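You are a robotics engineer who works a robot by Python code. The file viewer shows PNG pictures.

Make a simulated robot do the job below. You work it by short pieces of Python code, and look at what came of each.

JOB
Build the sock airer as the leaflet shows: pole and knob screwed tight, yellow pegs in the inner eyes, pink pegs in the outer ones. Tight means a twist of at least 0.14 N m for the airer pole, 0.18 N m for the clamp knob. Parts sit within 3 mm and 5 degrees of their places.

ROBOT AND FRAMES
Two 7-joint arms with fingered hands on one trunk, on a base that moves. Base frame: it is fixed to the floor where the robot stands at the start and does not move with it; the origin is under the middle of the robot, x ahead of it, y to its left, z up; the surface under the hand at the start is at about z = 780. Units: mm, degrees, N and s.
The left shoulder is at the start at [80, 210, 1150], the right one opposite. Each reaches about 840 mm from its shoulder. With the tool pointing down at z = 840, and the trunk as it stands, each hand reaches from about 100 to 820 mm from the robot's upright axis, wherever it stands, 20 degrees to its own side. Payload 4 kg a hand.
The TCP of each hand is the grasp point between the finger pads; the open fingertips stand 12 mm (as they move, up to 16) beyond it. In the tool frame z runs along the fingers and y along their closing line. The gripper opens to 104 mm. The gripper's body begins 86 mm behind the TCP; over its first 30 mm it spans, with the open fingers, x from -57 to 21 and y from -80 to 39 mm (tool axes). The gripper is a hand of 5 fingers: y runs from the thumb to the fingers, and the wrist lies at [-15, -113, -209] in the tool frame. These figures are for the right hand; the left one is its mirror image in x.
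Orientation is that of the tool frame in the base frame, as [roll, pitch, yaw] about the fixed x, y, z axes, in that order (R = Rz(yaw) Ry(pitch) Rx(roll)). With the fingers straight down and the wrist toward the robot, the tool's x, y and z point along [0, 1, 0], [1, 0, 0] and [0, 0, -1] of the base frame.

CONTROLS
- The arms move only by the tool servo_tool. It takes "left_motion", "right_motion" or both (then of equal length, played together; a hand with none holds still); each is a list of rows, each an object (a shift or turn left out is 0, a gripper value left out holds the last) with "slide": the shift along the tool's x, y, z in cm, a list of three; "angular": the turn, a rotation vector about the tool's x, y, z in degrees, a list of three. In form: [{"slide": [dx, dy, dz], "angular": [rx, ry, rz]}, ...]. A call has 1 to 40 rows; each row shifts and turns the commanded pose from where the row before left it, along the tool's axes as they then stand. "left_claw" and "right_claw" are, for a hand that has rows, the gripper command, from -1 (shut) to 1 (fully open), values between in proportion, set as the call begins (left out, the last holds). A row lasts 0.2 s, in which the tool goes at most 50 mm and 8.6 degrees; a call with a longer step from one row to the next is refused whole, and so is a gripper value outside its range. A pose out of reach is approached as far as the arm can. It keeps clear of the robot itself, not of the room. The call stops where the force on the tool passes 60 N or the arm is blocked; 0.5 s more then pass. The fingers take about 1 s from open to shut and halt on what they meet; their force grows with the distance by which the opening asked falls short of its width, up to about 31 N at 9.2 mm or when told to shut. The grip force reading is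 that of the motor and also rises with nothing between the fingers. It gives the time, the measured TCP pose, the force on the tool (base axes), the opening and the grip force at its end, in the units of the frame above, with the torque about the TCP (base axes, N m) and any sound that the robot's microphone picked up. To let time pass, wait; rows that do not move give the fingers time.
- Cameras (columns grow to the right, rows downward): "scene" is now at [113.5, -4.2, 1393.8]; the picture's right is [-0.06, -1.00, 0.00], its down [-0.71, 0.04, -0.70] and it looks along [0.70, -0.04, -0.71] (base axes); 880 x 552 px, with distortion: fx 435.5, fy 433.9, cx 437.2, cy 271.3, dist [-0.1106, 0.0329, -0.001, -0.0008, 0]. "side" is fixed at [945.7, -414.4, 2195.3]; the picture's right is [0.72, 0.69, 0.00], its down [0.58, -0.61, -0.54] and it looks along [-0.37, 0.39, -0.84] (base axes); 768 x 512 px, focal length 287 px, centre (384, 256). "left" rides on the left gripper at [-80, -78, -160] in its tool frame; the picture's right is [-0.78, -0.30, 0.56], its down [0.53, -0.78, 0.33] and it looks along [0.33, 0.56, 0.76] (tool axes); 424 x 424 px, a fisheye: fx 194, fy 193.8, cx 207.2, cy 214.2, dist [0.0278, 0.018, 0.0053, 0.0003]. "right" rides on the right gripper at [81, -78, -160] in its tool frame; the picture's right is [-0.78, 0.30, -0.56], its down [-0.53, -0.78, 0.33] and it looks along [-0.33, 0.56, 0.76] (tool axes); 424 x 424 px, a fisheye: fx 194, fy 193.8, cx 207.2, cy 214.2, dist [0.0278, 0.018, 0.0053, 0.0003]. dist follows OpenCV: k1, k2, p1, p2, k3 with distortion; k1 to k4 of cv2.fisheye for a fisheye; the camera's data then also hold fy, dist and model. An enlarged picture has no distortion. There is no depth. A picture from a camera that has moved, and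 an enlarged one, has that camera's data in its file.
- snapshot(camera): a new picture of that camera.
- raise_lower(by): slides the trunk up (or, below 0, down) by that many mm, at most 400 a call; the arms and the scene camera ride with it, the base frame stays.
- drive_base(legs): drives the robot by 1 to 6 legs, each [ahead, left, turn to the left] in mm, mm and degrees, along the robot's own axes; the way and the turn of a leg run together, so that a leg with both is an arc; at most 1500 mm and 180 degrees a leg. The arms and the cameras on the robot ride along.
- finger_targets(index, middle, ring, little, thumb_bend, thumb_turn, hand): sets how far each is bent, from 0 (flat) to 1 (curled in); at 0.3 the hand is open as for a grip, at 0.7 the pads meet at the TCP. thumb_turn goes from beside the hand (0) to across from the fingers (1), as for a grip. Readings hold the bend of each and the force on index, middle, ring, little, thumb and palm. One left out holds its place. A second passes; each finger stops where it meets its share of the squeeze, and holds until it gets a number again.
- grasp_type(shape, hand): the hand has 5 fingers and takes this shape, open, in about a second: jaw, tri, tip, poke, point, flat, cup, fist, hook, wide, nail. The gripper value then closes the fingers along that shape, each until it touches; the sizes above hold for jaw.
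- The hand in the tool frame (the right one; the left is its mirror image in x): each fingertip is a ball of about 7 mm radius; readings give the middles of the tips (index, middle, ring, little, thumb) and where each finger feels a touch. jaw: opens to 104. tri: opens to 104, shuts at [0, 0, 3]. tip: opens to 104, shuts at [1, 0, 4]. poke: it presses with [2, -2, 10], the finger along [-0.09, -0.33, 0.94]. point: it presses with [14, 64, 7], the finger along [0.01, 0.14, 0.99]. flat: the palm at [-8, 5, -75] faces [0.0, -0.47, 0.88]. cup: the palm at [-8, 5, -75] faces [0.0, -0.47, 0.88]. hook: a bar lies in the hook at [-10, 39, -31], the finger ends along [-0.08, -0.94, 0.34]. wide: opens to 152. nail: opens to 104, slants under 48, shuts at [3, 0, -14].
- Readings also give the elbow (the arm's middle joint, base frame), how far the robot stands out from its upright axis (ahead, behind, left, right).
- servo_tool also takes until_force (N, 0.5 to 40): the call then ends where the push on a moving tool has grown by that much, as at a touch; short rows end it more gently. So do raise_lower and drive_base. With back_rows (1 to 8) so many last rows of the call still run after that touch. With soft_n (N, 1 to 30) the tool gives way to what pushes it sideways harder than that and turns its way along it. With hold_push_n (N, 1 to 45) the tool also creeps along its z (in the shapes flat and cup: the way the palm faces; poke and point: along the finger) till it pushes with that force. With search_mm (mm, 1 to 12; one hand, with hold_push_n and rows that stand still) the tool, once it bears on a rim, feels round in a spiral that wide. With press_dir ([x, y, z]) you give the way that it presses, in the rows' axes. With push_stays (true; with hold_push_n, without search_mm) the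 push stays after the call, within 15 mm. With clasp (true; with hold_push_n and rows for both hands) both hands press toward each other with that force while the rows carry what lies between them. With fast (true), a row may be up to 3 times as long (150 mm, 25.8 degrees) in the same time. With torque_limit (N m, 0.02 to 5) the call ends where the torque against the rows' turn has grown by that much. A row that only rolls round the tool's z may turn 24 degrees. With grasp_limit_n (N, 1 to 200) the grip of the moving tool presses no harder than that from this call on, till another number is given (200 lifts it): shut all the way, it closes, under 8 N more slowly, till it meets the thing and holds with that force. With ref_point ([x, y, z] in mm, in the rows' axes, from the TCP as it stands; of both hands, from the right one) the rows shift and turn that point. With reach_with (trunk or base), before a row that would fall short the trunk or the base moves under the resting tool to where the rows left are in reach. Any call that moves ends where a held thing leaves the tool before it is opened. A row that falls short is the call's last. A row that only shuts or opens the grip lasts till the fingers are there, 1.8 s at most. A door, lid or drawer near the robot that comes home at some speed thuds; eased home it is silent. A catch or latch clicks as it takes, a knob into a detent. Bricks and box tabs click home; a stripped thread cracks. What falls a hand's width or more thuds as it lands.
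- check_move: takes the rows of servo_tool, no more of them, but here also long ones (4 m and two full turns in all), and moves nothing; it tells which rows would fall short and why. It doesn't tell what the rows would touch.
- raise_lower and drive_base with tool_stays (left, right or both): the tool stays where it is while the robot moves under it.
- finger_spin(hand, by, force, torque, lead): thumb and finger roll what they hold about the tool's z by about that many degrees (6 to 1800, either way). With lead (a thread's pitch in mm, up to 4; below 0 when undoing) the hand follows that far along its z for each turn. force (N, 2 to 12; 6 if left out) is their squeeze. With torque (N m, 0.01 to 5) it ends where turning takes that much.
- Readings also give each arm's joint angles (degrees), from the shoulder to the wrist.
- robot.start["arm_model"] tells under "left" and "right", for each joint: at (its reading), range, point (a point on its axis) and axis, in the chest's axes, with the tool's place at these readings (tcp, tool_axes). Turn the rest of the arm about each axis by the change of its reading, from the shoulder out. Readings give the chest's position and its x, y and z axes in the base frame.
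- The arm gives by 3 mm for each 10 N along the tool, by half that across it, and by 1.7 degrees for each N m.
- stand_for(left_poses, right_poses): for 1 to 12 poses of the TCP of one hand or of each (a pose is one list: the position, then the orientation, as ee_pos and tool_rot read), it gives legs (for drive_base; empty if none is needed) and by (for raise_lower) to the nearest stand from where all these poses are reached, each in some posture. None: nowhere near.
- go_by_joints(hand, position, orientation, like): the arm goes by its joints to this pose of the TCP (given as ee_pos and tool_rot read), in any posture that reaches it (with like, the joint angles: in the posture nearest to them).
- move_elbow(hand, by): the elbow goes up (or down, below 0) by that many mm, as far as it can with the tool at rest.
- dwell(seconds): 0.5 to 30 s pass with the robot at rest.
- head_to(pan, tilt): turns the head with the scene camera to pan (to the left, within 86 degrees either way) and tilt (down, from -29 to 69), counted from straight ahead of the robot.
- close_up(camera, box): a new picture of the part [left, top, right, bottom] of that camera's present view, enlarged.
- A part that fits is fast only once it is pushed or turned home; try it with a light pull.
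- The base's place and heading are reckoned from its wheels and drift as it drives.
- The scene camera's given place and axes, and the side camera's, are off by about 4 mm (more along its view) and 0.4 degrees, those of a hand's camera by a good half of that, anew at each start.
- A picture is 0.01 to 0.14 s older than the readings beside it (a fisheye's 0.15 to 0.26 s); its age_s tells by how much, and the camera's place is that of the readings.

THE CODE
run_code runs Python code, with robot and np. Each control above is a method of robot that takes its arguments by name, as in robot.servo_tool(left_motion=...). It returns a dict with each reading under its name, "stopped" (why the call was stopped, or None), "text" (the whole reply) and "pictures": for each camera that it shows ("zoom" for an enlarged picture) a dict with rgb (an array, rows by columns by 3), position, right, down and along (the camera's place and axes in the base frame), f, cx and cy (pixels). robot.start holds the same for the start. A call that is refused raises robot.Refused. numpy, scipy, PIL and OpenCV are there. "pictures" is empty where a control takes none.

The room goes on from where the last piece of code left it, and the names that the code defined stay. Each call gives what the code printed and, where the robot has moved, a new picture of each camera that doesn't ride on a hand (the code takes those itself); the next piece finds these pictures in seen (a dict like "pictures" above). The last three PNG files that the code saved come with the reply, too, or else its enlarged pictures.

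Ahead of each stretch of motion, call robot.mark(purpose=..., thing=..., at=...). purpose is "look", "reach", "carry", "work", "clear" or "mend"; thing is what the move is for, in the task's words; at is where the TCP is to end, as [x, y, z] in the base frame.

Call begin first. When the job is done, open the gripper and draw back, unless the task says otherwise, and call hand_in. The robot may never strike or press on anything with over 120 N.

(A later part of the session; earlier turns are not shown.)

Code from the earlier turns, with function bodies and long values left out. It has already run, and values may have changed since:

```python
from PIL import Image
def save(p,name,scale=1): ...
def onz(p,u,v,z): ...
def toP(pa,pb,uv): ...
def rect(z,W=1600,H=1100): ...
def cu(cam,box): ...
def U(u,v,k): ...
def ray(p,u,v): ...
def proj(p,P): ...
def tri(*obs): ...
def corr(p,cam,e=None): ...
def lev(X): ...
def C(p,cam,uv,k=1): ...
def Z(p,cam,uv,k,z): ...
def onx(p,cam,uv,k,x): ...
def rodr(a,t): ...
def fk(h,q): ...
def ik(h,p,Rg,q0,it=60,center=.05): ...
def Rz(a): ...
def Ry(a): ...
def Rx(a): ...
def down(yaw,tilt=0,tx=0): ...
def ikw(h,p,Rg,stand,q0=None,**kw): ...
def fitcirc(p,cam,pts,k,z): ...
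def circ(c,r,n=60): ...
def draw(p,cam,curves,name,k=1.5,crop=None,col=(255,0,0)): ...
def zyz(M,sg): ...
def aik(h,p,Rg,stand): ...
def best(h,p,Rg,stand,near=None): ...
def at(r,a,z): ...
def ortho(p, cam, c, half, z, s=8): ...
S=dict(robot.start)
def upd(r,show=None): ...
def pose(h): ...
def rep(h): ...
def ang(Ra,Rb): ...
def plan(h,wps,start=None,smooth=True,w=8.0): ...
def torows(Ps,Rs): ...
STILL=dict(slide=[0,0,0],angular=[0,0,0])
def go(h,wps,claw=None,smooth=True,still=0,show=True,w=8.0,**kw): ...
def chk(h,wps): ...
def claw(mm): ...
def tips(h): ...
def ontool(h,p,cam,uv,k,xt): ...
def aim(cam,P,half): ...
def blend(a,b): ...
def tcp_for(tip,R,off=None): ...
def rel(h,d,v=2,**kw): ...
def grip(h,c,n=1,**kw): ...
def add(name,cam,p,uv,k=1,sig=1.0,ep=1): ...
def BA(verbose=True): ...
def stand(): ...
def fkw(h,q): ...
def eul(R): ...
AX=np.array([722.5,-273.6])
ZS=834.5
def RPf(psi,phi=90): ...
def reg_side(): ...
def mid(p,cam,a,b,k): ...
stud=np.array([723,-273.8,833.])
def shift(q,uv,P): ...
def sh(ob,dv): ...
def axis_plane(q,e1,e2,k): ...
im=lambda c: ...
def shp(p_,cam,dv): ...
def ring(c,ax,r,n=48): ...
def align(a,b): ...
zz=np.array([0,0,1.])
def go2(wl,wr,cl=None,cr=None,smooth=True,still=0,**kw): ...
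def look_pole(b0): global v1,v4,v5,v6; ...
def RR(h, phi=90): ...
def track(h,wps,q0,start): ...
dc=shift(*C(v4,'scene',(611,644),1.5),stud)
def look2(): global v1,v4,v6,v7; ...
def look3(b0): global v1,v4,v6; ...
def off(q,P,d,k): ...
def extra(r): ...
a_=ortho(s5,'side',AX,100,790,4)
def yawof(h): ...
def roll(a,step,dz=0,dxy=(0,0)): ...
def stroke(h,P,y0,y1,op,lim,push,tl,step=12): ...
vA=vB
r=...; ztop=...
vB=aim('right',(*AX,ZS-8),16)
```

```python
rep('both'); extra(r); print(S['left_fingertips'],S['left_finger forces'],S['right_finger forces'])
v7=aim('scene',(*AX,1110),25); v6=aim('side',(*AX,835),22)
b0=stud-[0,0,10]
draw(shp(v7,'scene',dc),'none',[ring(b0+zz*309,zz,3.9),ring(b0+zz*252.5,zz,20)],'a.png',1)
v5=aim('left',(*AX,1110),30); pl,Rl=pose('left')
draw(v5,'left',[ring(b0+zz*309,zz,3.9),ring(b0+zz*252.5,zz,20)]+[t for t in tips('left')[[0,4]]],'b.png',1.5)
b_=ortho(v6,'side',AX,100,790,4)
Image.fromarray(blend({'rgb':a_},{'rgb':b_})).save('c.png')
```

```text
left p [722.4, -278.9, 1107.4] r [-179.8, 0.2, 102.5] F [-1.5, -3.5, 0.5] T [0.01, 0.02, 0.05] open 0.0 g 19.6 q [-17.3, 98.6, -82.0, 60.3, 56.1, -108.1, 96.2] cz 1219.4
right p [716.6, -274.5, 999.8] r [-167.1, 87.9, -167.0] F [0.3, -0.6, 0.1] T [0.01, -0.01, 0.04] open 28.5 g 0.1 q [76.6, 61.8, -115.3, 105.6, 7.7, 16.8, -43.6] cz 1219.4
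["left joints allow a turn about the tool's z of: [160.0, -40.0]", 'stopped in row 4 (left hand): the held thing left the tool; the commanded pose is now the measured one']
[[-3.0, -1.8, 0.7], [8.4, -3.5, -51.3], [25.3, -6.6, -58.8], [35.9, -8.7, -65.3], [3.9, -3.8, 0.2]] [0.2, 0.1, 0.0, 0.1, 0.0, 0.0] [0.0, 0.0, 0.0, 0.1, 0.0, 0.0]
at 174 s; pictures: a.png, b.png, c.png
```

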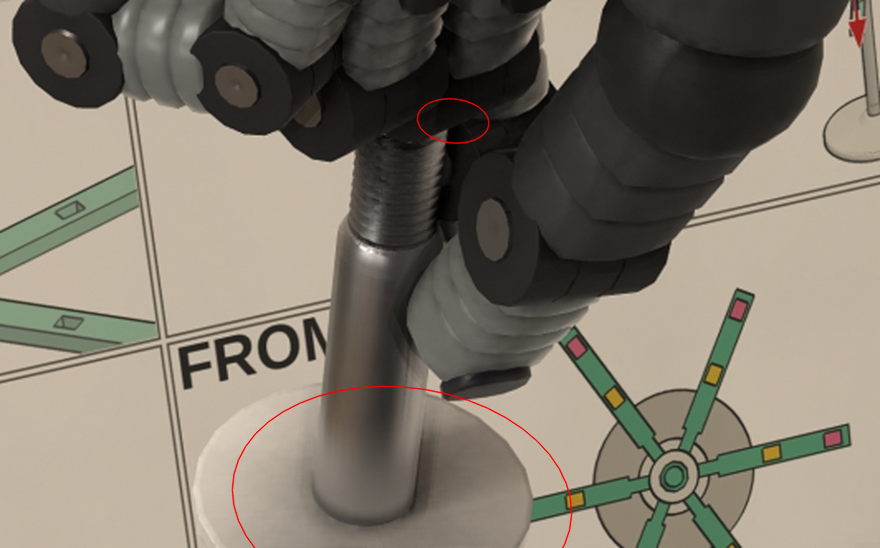

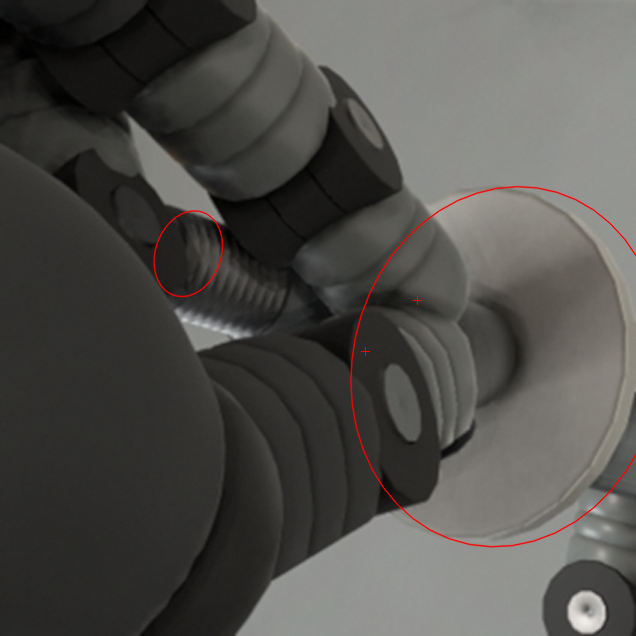

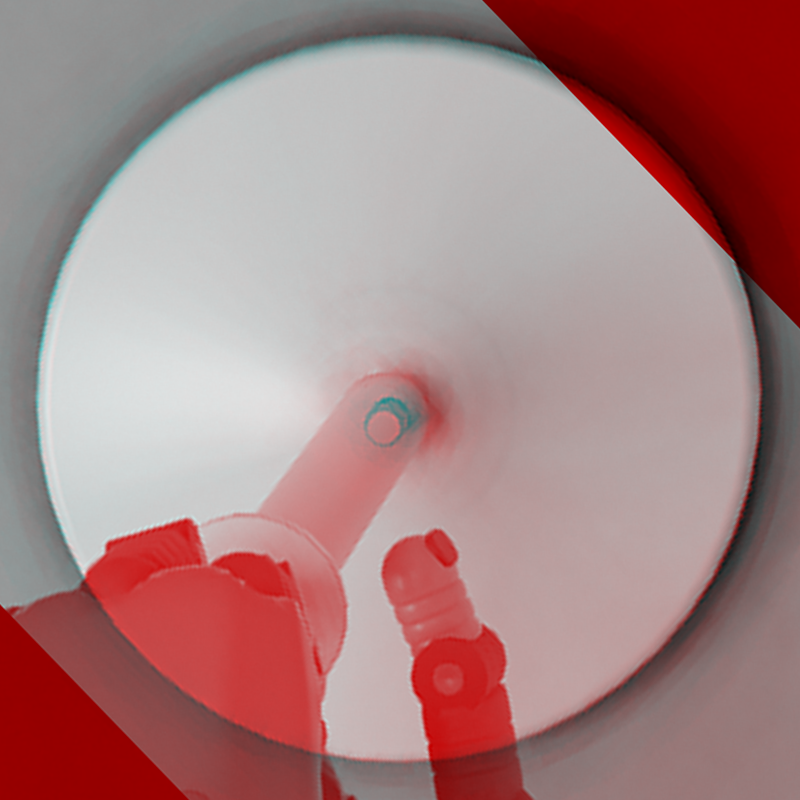

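```python
robot.mark(purpose='mend',thing='airer pole',at=[723.5,-273,1110])
r=upd(robot.servo_tool(left_motion=[STILL]*2,left_claw=claw(30)))
r=go('left',[((723.3,-273.2,1110),down(10),3)],smooth=False)
def topview():
    v7=aim('scene',(*AX,1110),25); v5=aim('left',(*AX,1110),26); pl,Rl=pose('left')
    draw(shp(v7,'scene',dc),'none',[ring(b0+zz*309,zz,3.9),ring(b0+zz*252.5,zz,20)],'a.png',.8)
    draw(v5,'left',[ring(pl+Rl@[0,0,z],zz,r_) for z,r_ in [(-22.5,3.9),(3.5,6),(34,20)]]+[t for t in tips('left')[[0,4]]],'b.png',1.5)
topview()
```

```text
left p [723.7, -271.7, 1110.2] r [-179.9, 0.1, 100.0] F [-1.1, 0.2, -0.2] T [0.01, 0.01, -0.04] open 31.0 g 0.1 q [-15.6, 99.8, -83.0, 62.1, 57.8, -106.7, 94.6] cz 1217.1
at 176 s; pictures: scene, side, a.png, b.png
```

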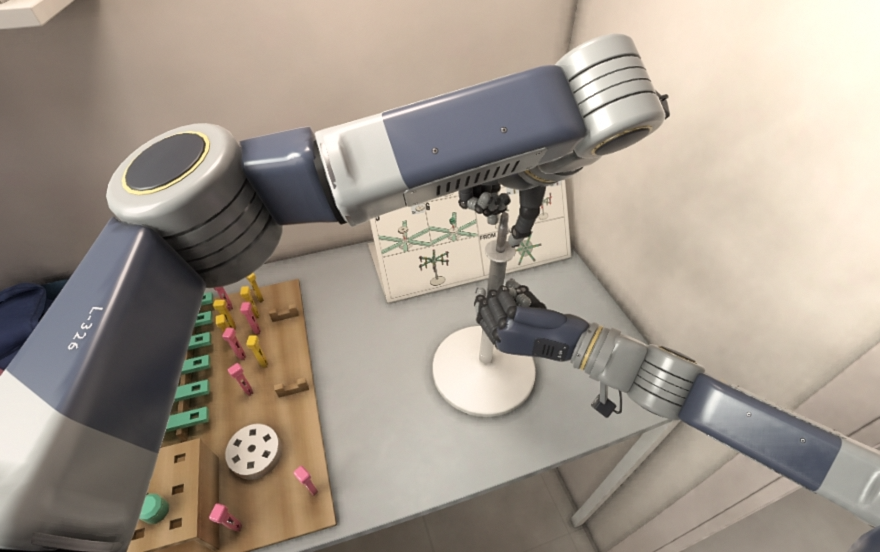

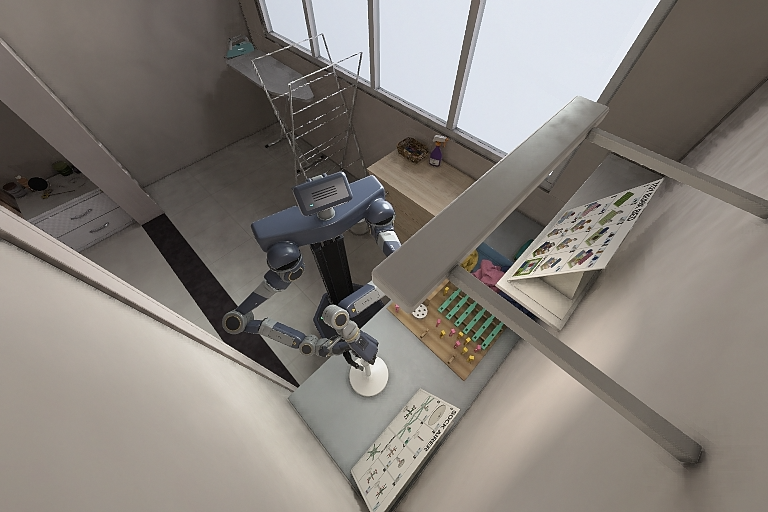

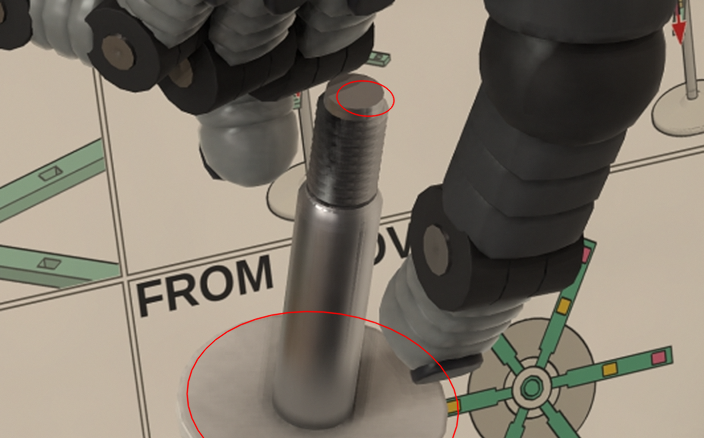

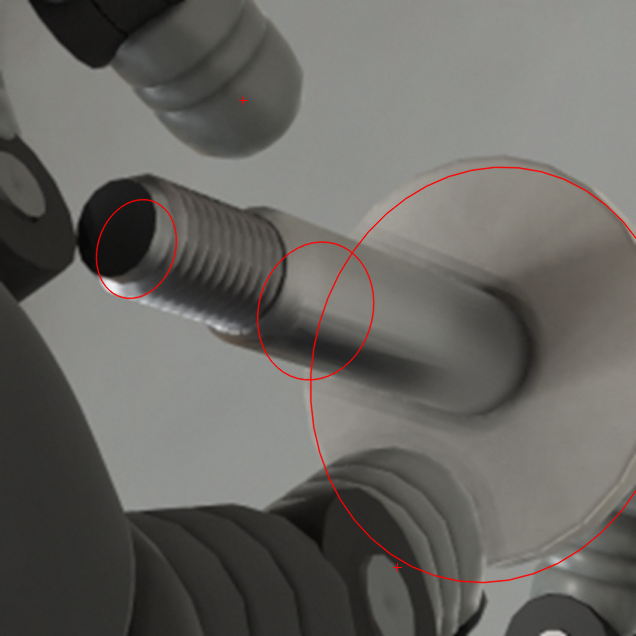

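```python
def turn(h,a,lim,push,tl,step=8):
    r=upd(robot.servo_tool(**{h+'_motion':[STILL],h+'_claw':-1},grasp_limit_n=lim)); g=S[h+'_grasp_force']; f0=S[h+'_contact_force']; t0=r.get(h+'_touch')
    r=upd(robot.servo_tool(**{h+'_motion':[STILL]+roll(a,step)+[STILL]*2},hold_push_n=push,torque_limit=tl))
    print('yaw',round(yawof(h)),S[h+'_ee_pos'],'g',g,S[h+'_grasp_force'],'F0',f0,'F',r.get(h+'_mean force'),'T',S[h+'_wrist_torque'],'touch',t0 and [t0[0],t0[4]],r.get(h+'_touch') and [r[h+'_touch'][0],r[h+'_touch'][4]])
    return r
def back(h,y0,op,dz):
    rows=[STILL,dict(slide=[0,0,-dz/10],angular=[0,0,0])]+roll(yawof(h)-y0,14)+[STILL]
    r=upd(robot.servo_tool(**{h+'_motion':rows,h+'_claw':claw(op)})); print('back',S[h+'_ee_pos'],S[h+'_tool_rot']); return r
robot.mark(purpose='work',thing='airer pole',at=[724,-272.5,1106])
vA=vB
rel('left',(.7,-.2,0),2,show=False)
r=turn('left',145,20,4,.15)
if not r['stopped']:
    r=back('left',5,30,1.0)
vB=aim('right',(*AX,ZS-8),16)
Image.fromarray(np.concatenate([vA['rgb'],vB['rgb']],1)).resize((1272,636)).save('c.png')
topview()
```

```text
yaw -135 [724.5, -272.6, 1108.3] g 19.7 20.3 F0 [0.8, -1.1, -0.2] F [0.37, 2.4, 3.75] T [0.02, 0.0, 0.03] touch [[-1.4, 6.0, 3.6], [-0.1, -5.4, 2.7]] [[0.4, 5.9, 4.1], [0.3, -6.3, 2.8]]
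back [723.9, -273.3, 1107.6] [-179.9, -0.1, 95.3]
at 186 s; pictures: scene, side, c.png, a.png, b.png
```

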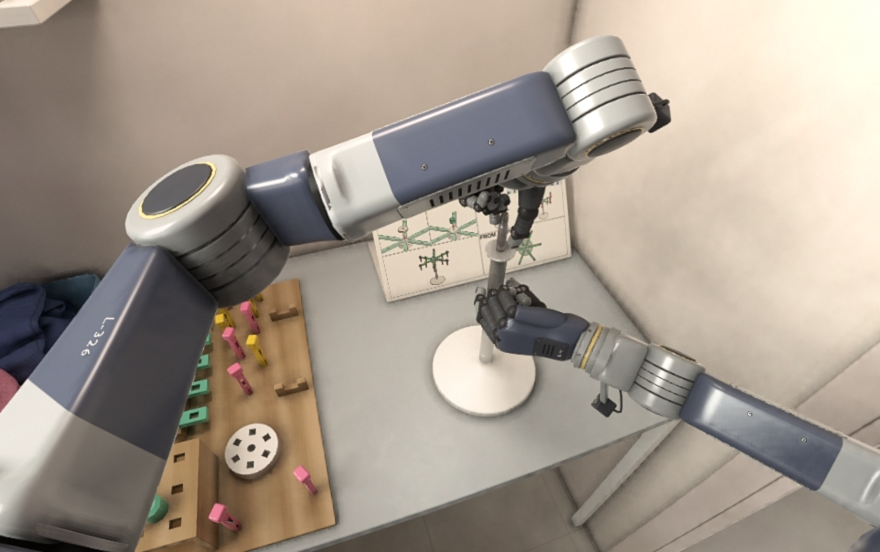

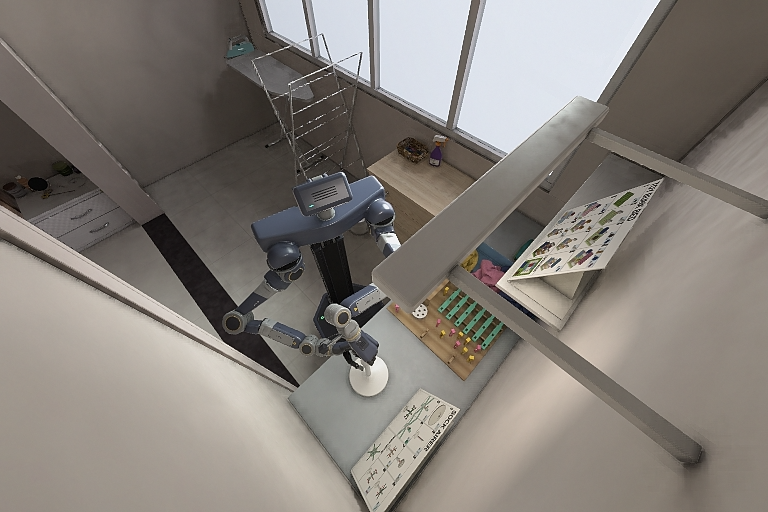

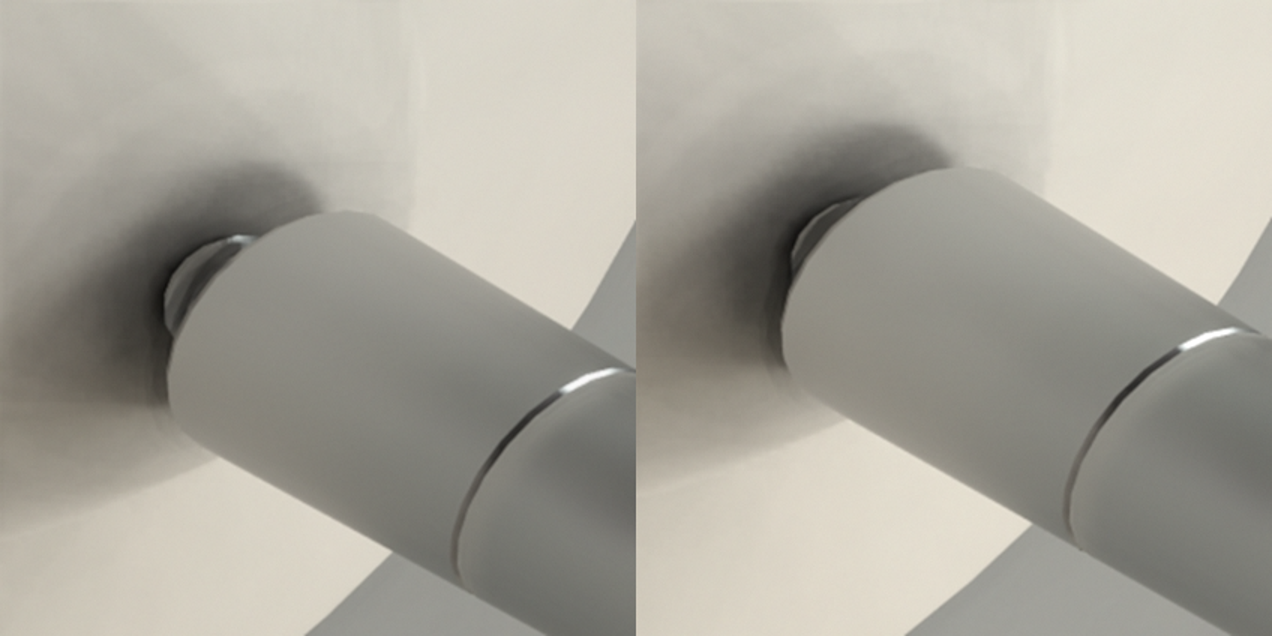

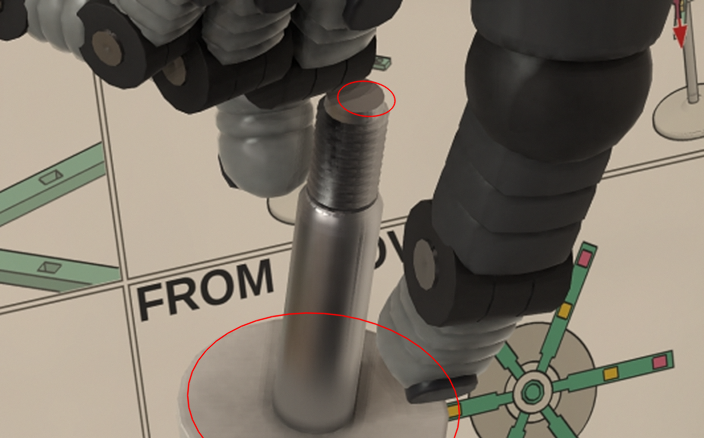

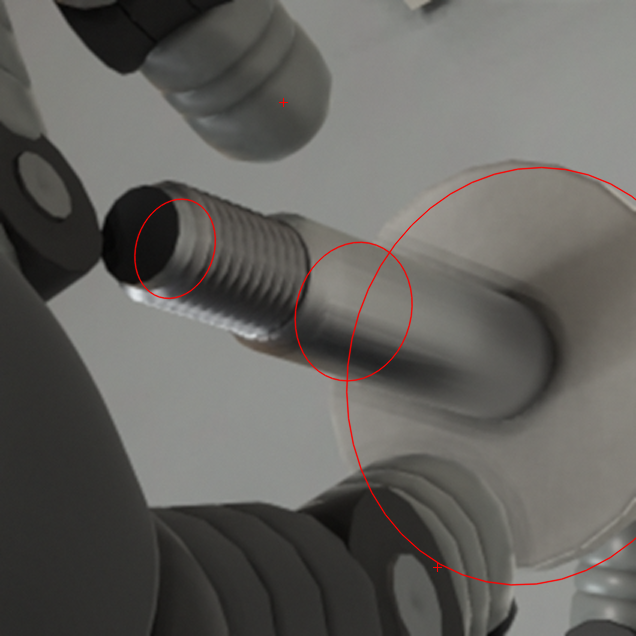

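```python
vA=vB
rel('left',(0,.4,1.2),2,show=False)
for k in range(8):
    r=turn('left',143,20,4,.15)
    if r['stopped']: break
    r=back('left',5,30,1.3)
    p=np.array(S['left_ee_pos']); 
    if r['stopped'] or np.linalg.norm(p[:2]-[724.2,-272.6])>3 or abs(p[2]-(1109-.65*k))>4: print('check'); break
extra(r)
vB=aim('right',(*AX,ZS-8),16)
Image.fromarray(np.concatenate([vA['rgb'],vB['rgb']],1)).resize((1272,636)).save('c.png')
```

```text
yaw -138 [724.5, -272.4, 1107.8] g 19.5 19.8 F0 [1.3, -0.4, 0.5] F [0.16, 1.97, 3.39] T [0.03, 0.0, 0.03] touch [[-0.2, 6.2, 4.3], [-0.2, -5.2, 3.2]] [[-1.0, 5.2, 4.1], [-0.9, -6.3, 3.1]]
back [723.4, -273.7, 1107.7] [-179.8, 0.2, 95.2]
yaw -138 [723.9, -271.7, 1106.6] g 19.6 20.0 F0 [1.7, -0.3, 0.7] F [1.36, 2.24, 3.56] T [0.03, -0.01, 0.01] touch [[-0.7, 5.8, 5.1], [0.2, -5.8, 3.1]] [[-1.0, 5.5, 4.5], [-0.2, -5.4, 2.7]]
back [723.4, -273.0, 1106.6] [-179.9, -0.1, 95.3]
yaw -138 [724.0, -272.8, 1104.7] g 20.6 20.4 F0 [3.2, -1.7, 0.7] F [-1.06, 3.47, 3.69] T [0.0, 0.01, 0.02] touch [[0.3, 4.7, 4.2], [0.7, -6.3, 2.5]] [[-0.1, 4.8, 3.9], [-0.6, -6.9, 1.5]]
back [723.2, -273.3, 1105.4] [180.0, 0.0, 95.0]
yaw -138 [723.7, -272.5, 1103.3] g 19.9 20.2 F0 [0.9, 0.3, 0.3] F [1.62, 1.98, 3.83] T [-0.01, -0.02, 0.01] touch [[-1.3, 6.4, 4.0], [0.0, -4.0, 2.8]] [[-0.6, 4.8, 4.3], [-0.8, -5.8, 3.0]]
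back [723.2, -272.9, 1103.8] [-179.9, -0.2, 94.9]
STOPPED: stopped in row 10 (left hand): the held thing left the tool; the commanded pose is now the measured one
yaw -48 [719.3, -275.3, 1101.8] g 15.3 20.0 F0 [0.9, -0.2, 0.5] F None T [0.03, -0.01, 0.03] touch [[-1.2, 6.7, 3.7], [0.5, -5.8, 3.3]] [None, None]
["left joints allow a turn about the tool's z of: [100.0, -100.0]", 'stopped in row 10 (left hand): the held thing left the tool; the commanded pose is now the measured one']
at 232 s; pictures: scene, side, c.png
```

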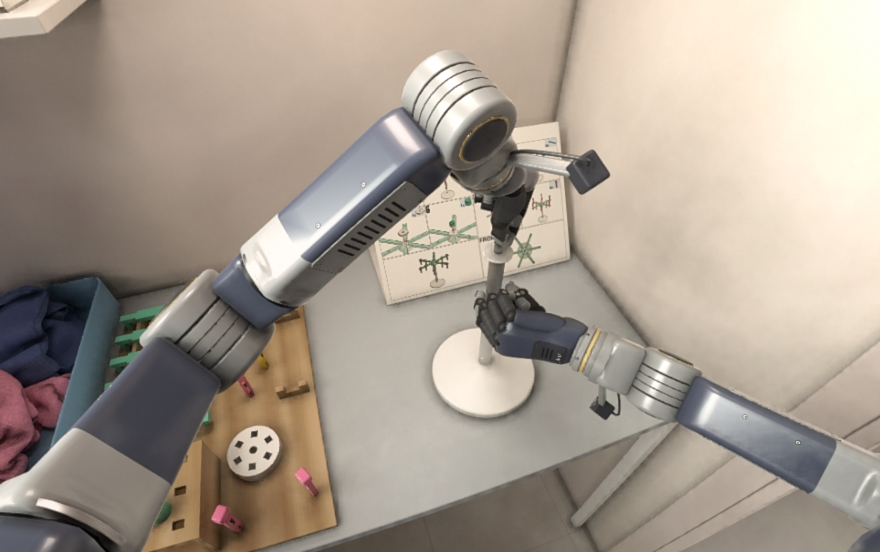

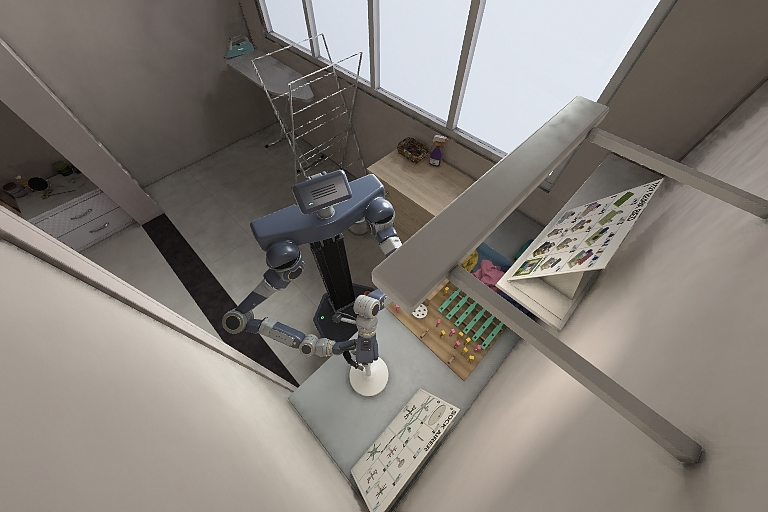

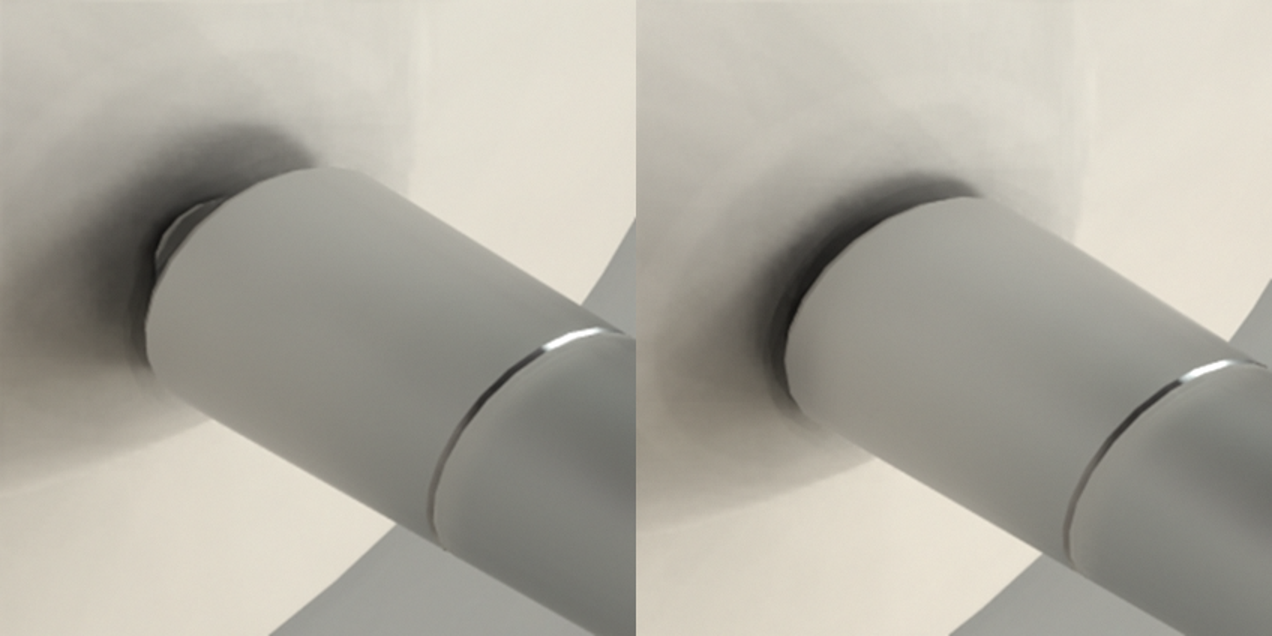

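```python
rep('left'); rep('right')
print(S.keys())
```

```text
left p [719.3, -275.3, 1101.8] r [-179.9, 0.1, 42.5] F [-4.8, 1.8, 1.0] T [0.03, -0.01, 0.03] open 2.5 g 20.0 q [-6.1, 74.7, -49.5, 79.6, 40.8, -94.0, 31.3] cz 1223.4
right p [717.8, -272.3, 1001.3] r [-165.2, 87.8, -165.0] F [-0.1, 0.3, 0.3] T [0.0, 0.03, -0.01] open 28.5 g 0.0 q [76.7, 61.1, -115.8, 104.8, 7.4, 17.3, -44.0] cz 1223.4
dict_keys(['stopped', 'text', 't', 'left_ee_pos', 'left_tool_rot', 'left_contact_force', 'left_wrist_torque', 'left_opening', 'left_grasp_force', 'left_shape', 'left_bend', 'left_finger forces', 'left_fingertips', 'left_joint angles', 'left_elbow', 'right_ee_pos', 'right_tool_rot', 'right_contact_force', 'right_wrist_torque', 'right_opening', 'right_grasp_force', 'right_shape', 'right_bend', 'right_finger forces', 'right_fingertips', 'right_joint angles', 'right_elbow', 'trunk travel left (down, up)', 'robot x, y, heading', 'stands out', 'chest position', 'chest axes', 'head pan, tilt', 'pictures', 'arm_model', 'left_mean force', 'right_mean force', "left joints allow a turn about the tool's z of", 'left_touch', 'stopped in row 5 (left hand)', 'stopped in row 2 (left hand)', 'stopped in row 9 (left hand)', 'stopped in row 10 (left hand)', 'stopped in row 4 (left hand)', 'stopped in row 8 (left hand)', "right joints allow a turn about the tool's z of", 'right_touch', 'the right forearm leant on something, up to 14 N', 'stopped in row 3 (right hand)', 'fingers rolled', 'strokes'])
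at 232 s; pictures: none, as the robot has not moved
```

```python
topview()
v=robot.snapshot(camera='scene')['pictures']['scene']; save(v,'c.png',1.5)
print(AX,b0,dc)
```

```text
[ 722.5 -273.6] [ 723.  -273.8  823. ] [-0.1 -0.2 -0. ]
at 232 s; pictures: a.png, b.png, c.png
```

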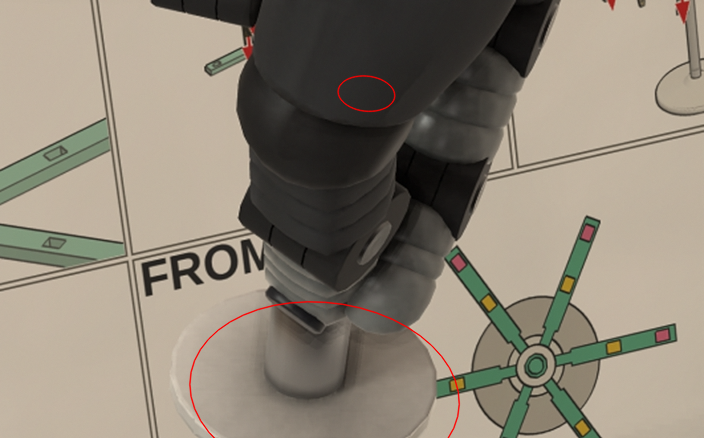

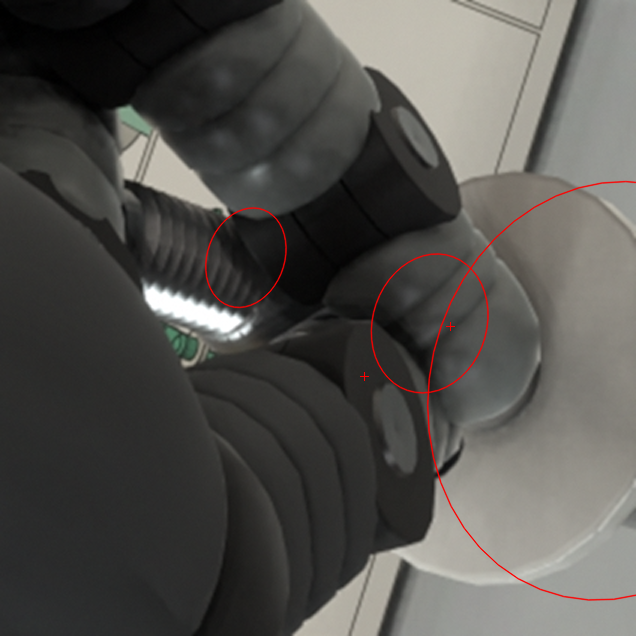

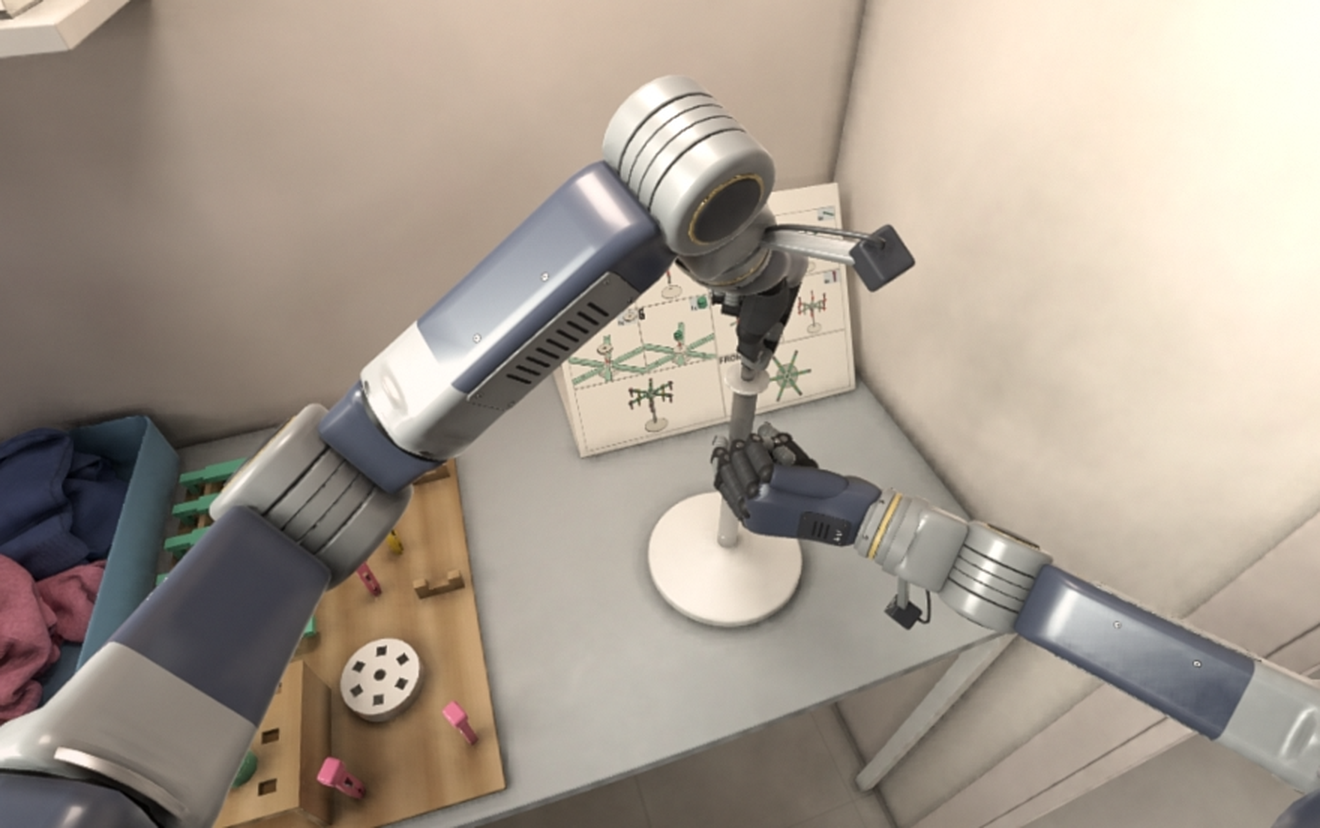

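```python
robot.mark(purpose='mend',thing='airer pole',at=[723,-273,1105])
grip('left',claw(32),2)
topview()
rep('right')
```

```text
left p [718.0, -274.4, 1102.0] r [179.8, -0.2, 42.6] F [-1.9, 0.8, 4.2] T [-0.01, -0.07, 0.0] open 29.6 g 0.0 q [-6.1, 74.7, -49.5, 80.0, 40.6, -94.1, 31.4] cz 1223.5
right p [718.3, -271.3, 1001.5] r [-165.2, 87.8, -165.0] F [-1.1, 0.7, 0.2] T [0.02, -0.03, 0.0] open 28.5 g 0.0 q [76.7, 61.1, -115.8, 104.7, 7.4, 17.4, -44.1] cz 1223.5
at 235 s; pictures: scene, side, a.png, b.png
```

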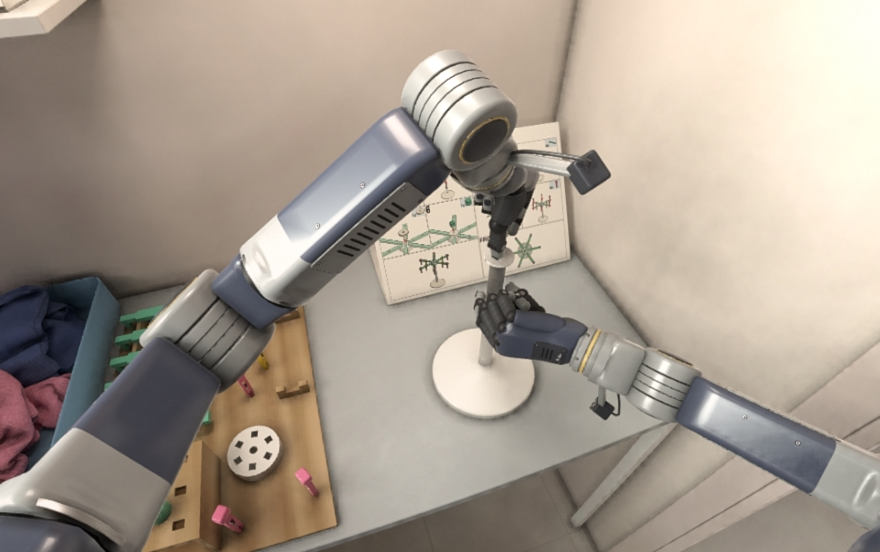

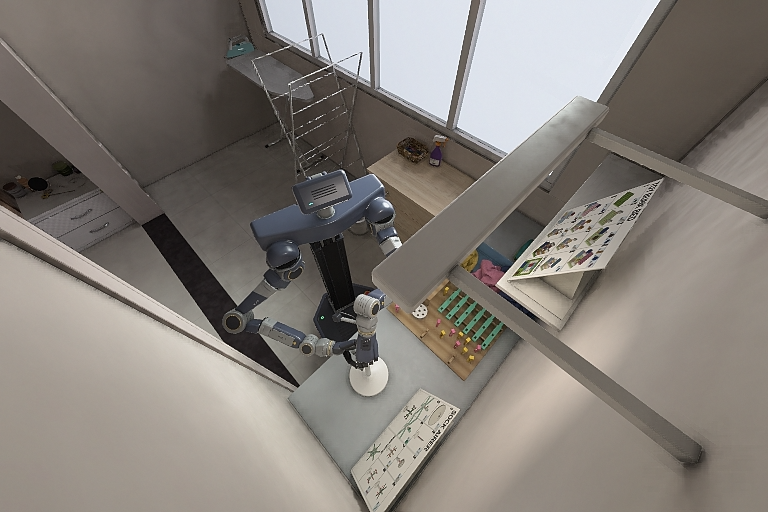

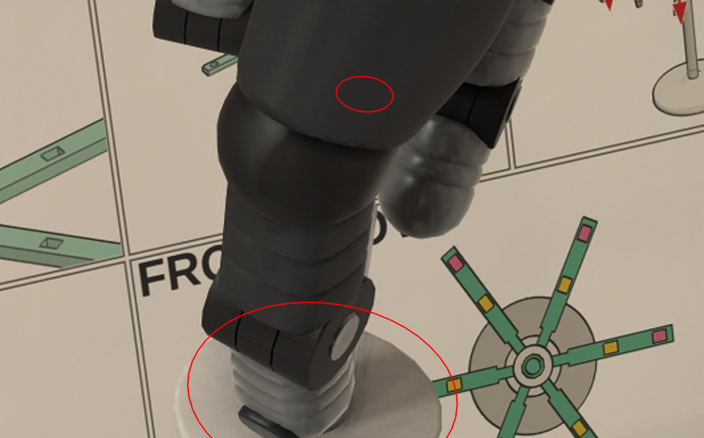

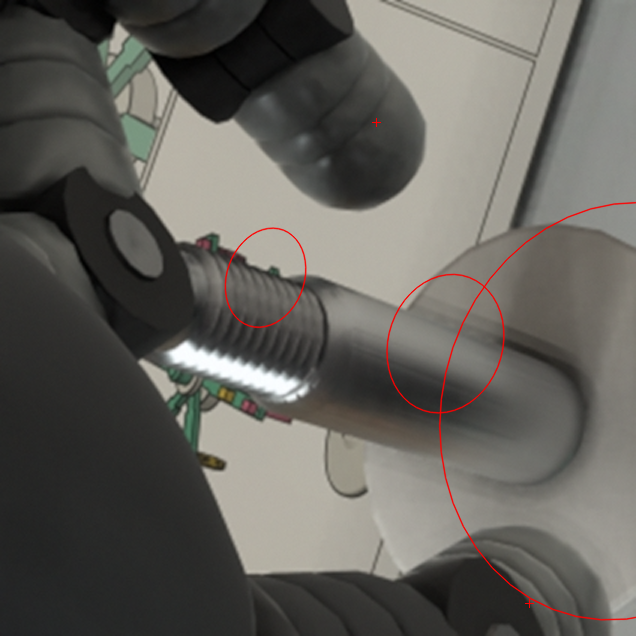

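```python
robot.mark(purpose='reach',thing='airer pole',at=[724.5,-271,1105.5])
go('left',[((721,-273,1106),down(-45),3),((724.5,-271,1106),down(5),3)],claw=claw(32),still=1)
AX=np.array([724.5,-271.5]); b0=np.array([724.5,-271.8,818.5])
topview()
```

```text
left p [727.4, -270.3, 1105.1] r [-180.0, -0.3, 95.2] F [-0.3, 0.3, 0.7] T [0.02, 0.02, 0.01] open 28.8 g 0.1 q [-19.7, 81.3, -54.3, 65.4, 23.3, -115.3, 77.0] cz 1226.1
at 237 s; pictures: scene, side, a.png, b.png
```

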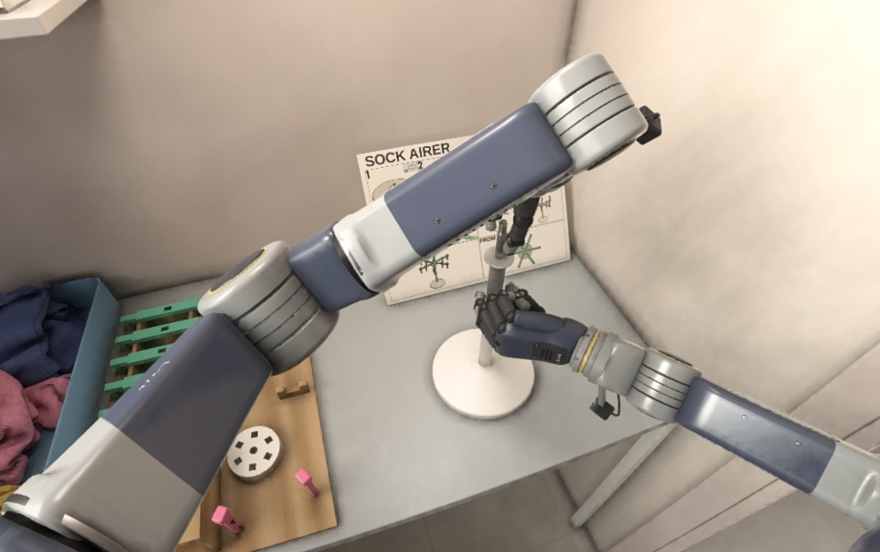

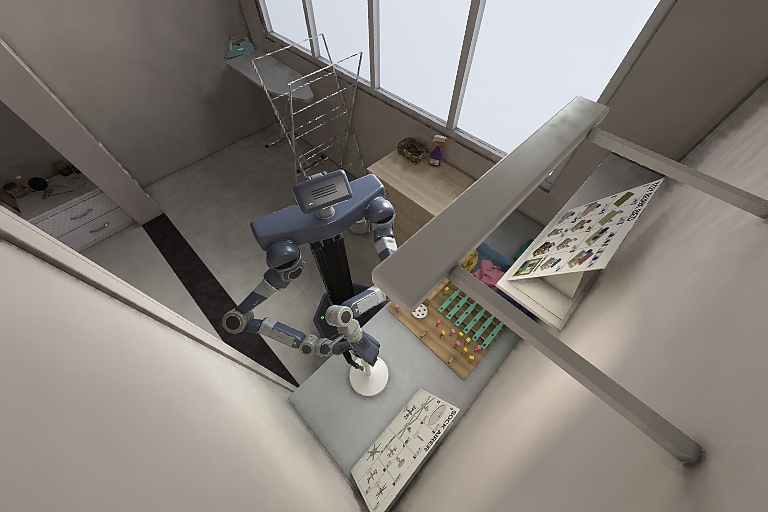

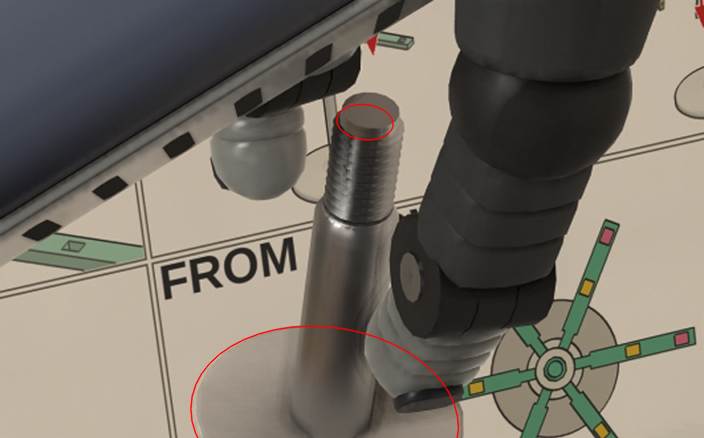

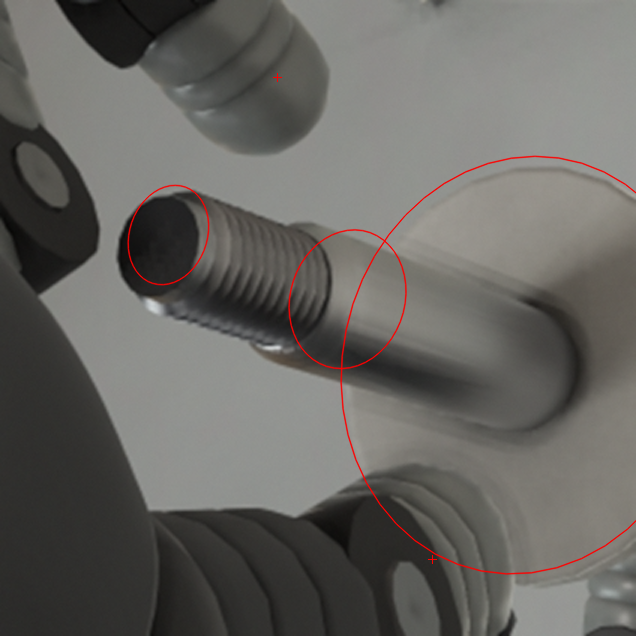

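```python
v=aim('scene',(724,-273,820),16); save(v,'a.png',.8)
v=aim('right',(724,-273,820),20); save(v,'b.png',1.5)
print(S['right_ee_pos'],v['position'])
```

```text
[718.6, -271.4, 1001.8] [ 556.1 -351.5  927.1]
at 237 s; pictures: a.png, b.png
```

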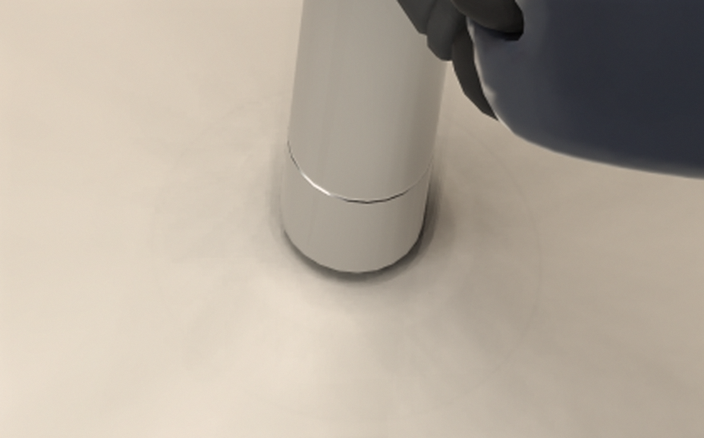

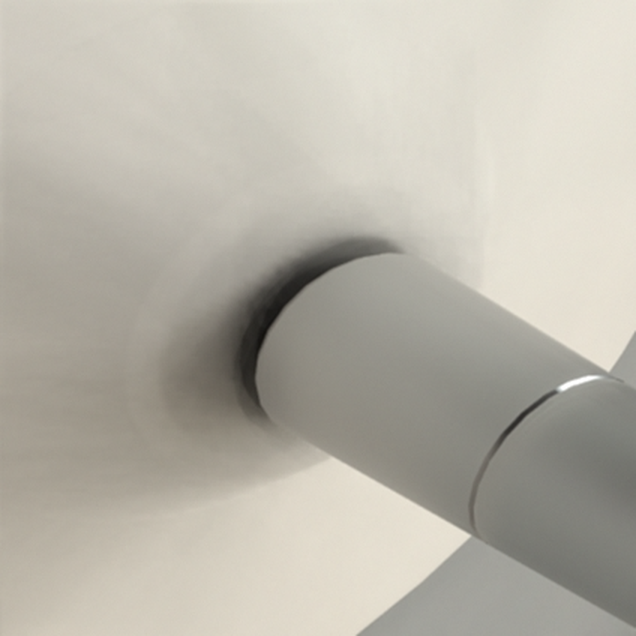

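```python
robot.mark(purpose='work',thing='airer pole',at=[726,-271,1105])
r=turn('left',140,13,2.5,.09)
print(r['text'][:300])
v=aim('right',(724,-273,820),20); save(v,'c.png',1.5)
topview()
```

```text
yaw -135 [726.5, -273.1, 1104.6] g 13.1 12.7 F0 [-0.6, -0.8, 0.0] F [-1.94, -3.48, 2.39] T [-0.05, -0.01, 0.05] touch [[-0.3, 4.4, 3.7], [-0.1, -6.9, 3.0]] [[-0.8, 5.8, 3.9], [-0.8, -5.9, 2.9]]
t: 243.1
left_ee_pos: [726.5, -273.1, 1104.6]
left_tool_rot: [179.5, -0.3, -45.0]
left_contact_force: [-1.8, -3.9, 2.7]
left_mean force: [-1.94, -3.48, 2.39]
left_wrist_torque: [-0.05, -0.01, 0.05]
left_opening: 3.6
left_grasp_force: 12.7
left_shape: tip
left_bend: [0.66, 1.0, 1.0, 1.0, 0.68, 1.0]
l
at 243 s; pictures: scene, side, c.png, a.png, b.png
```

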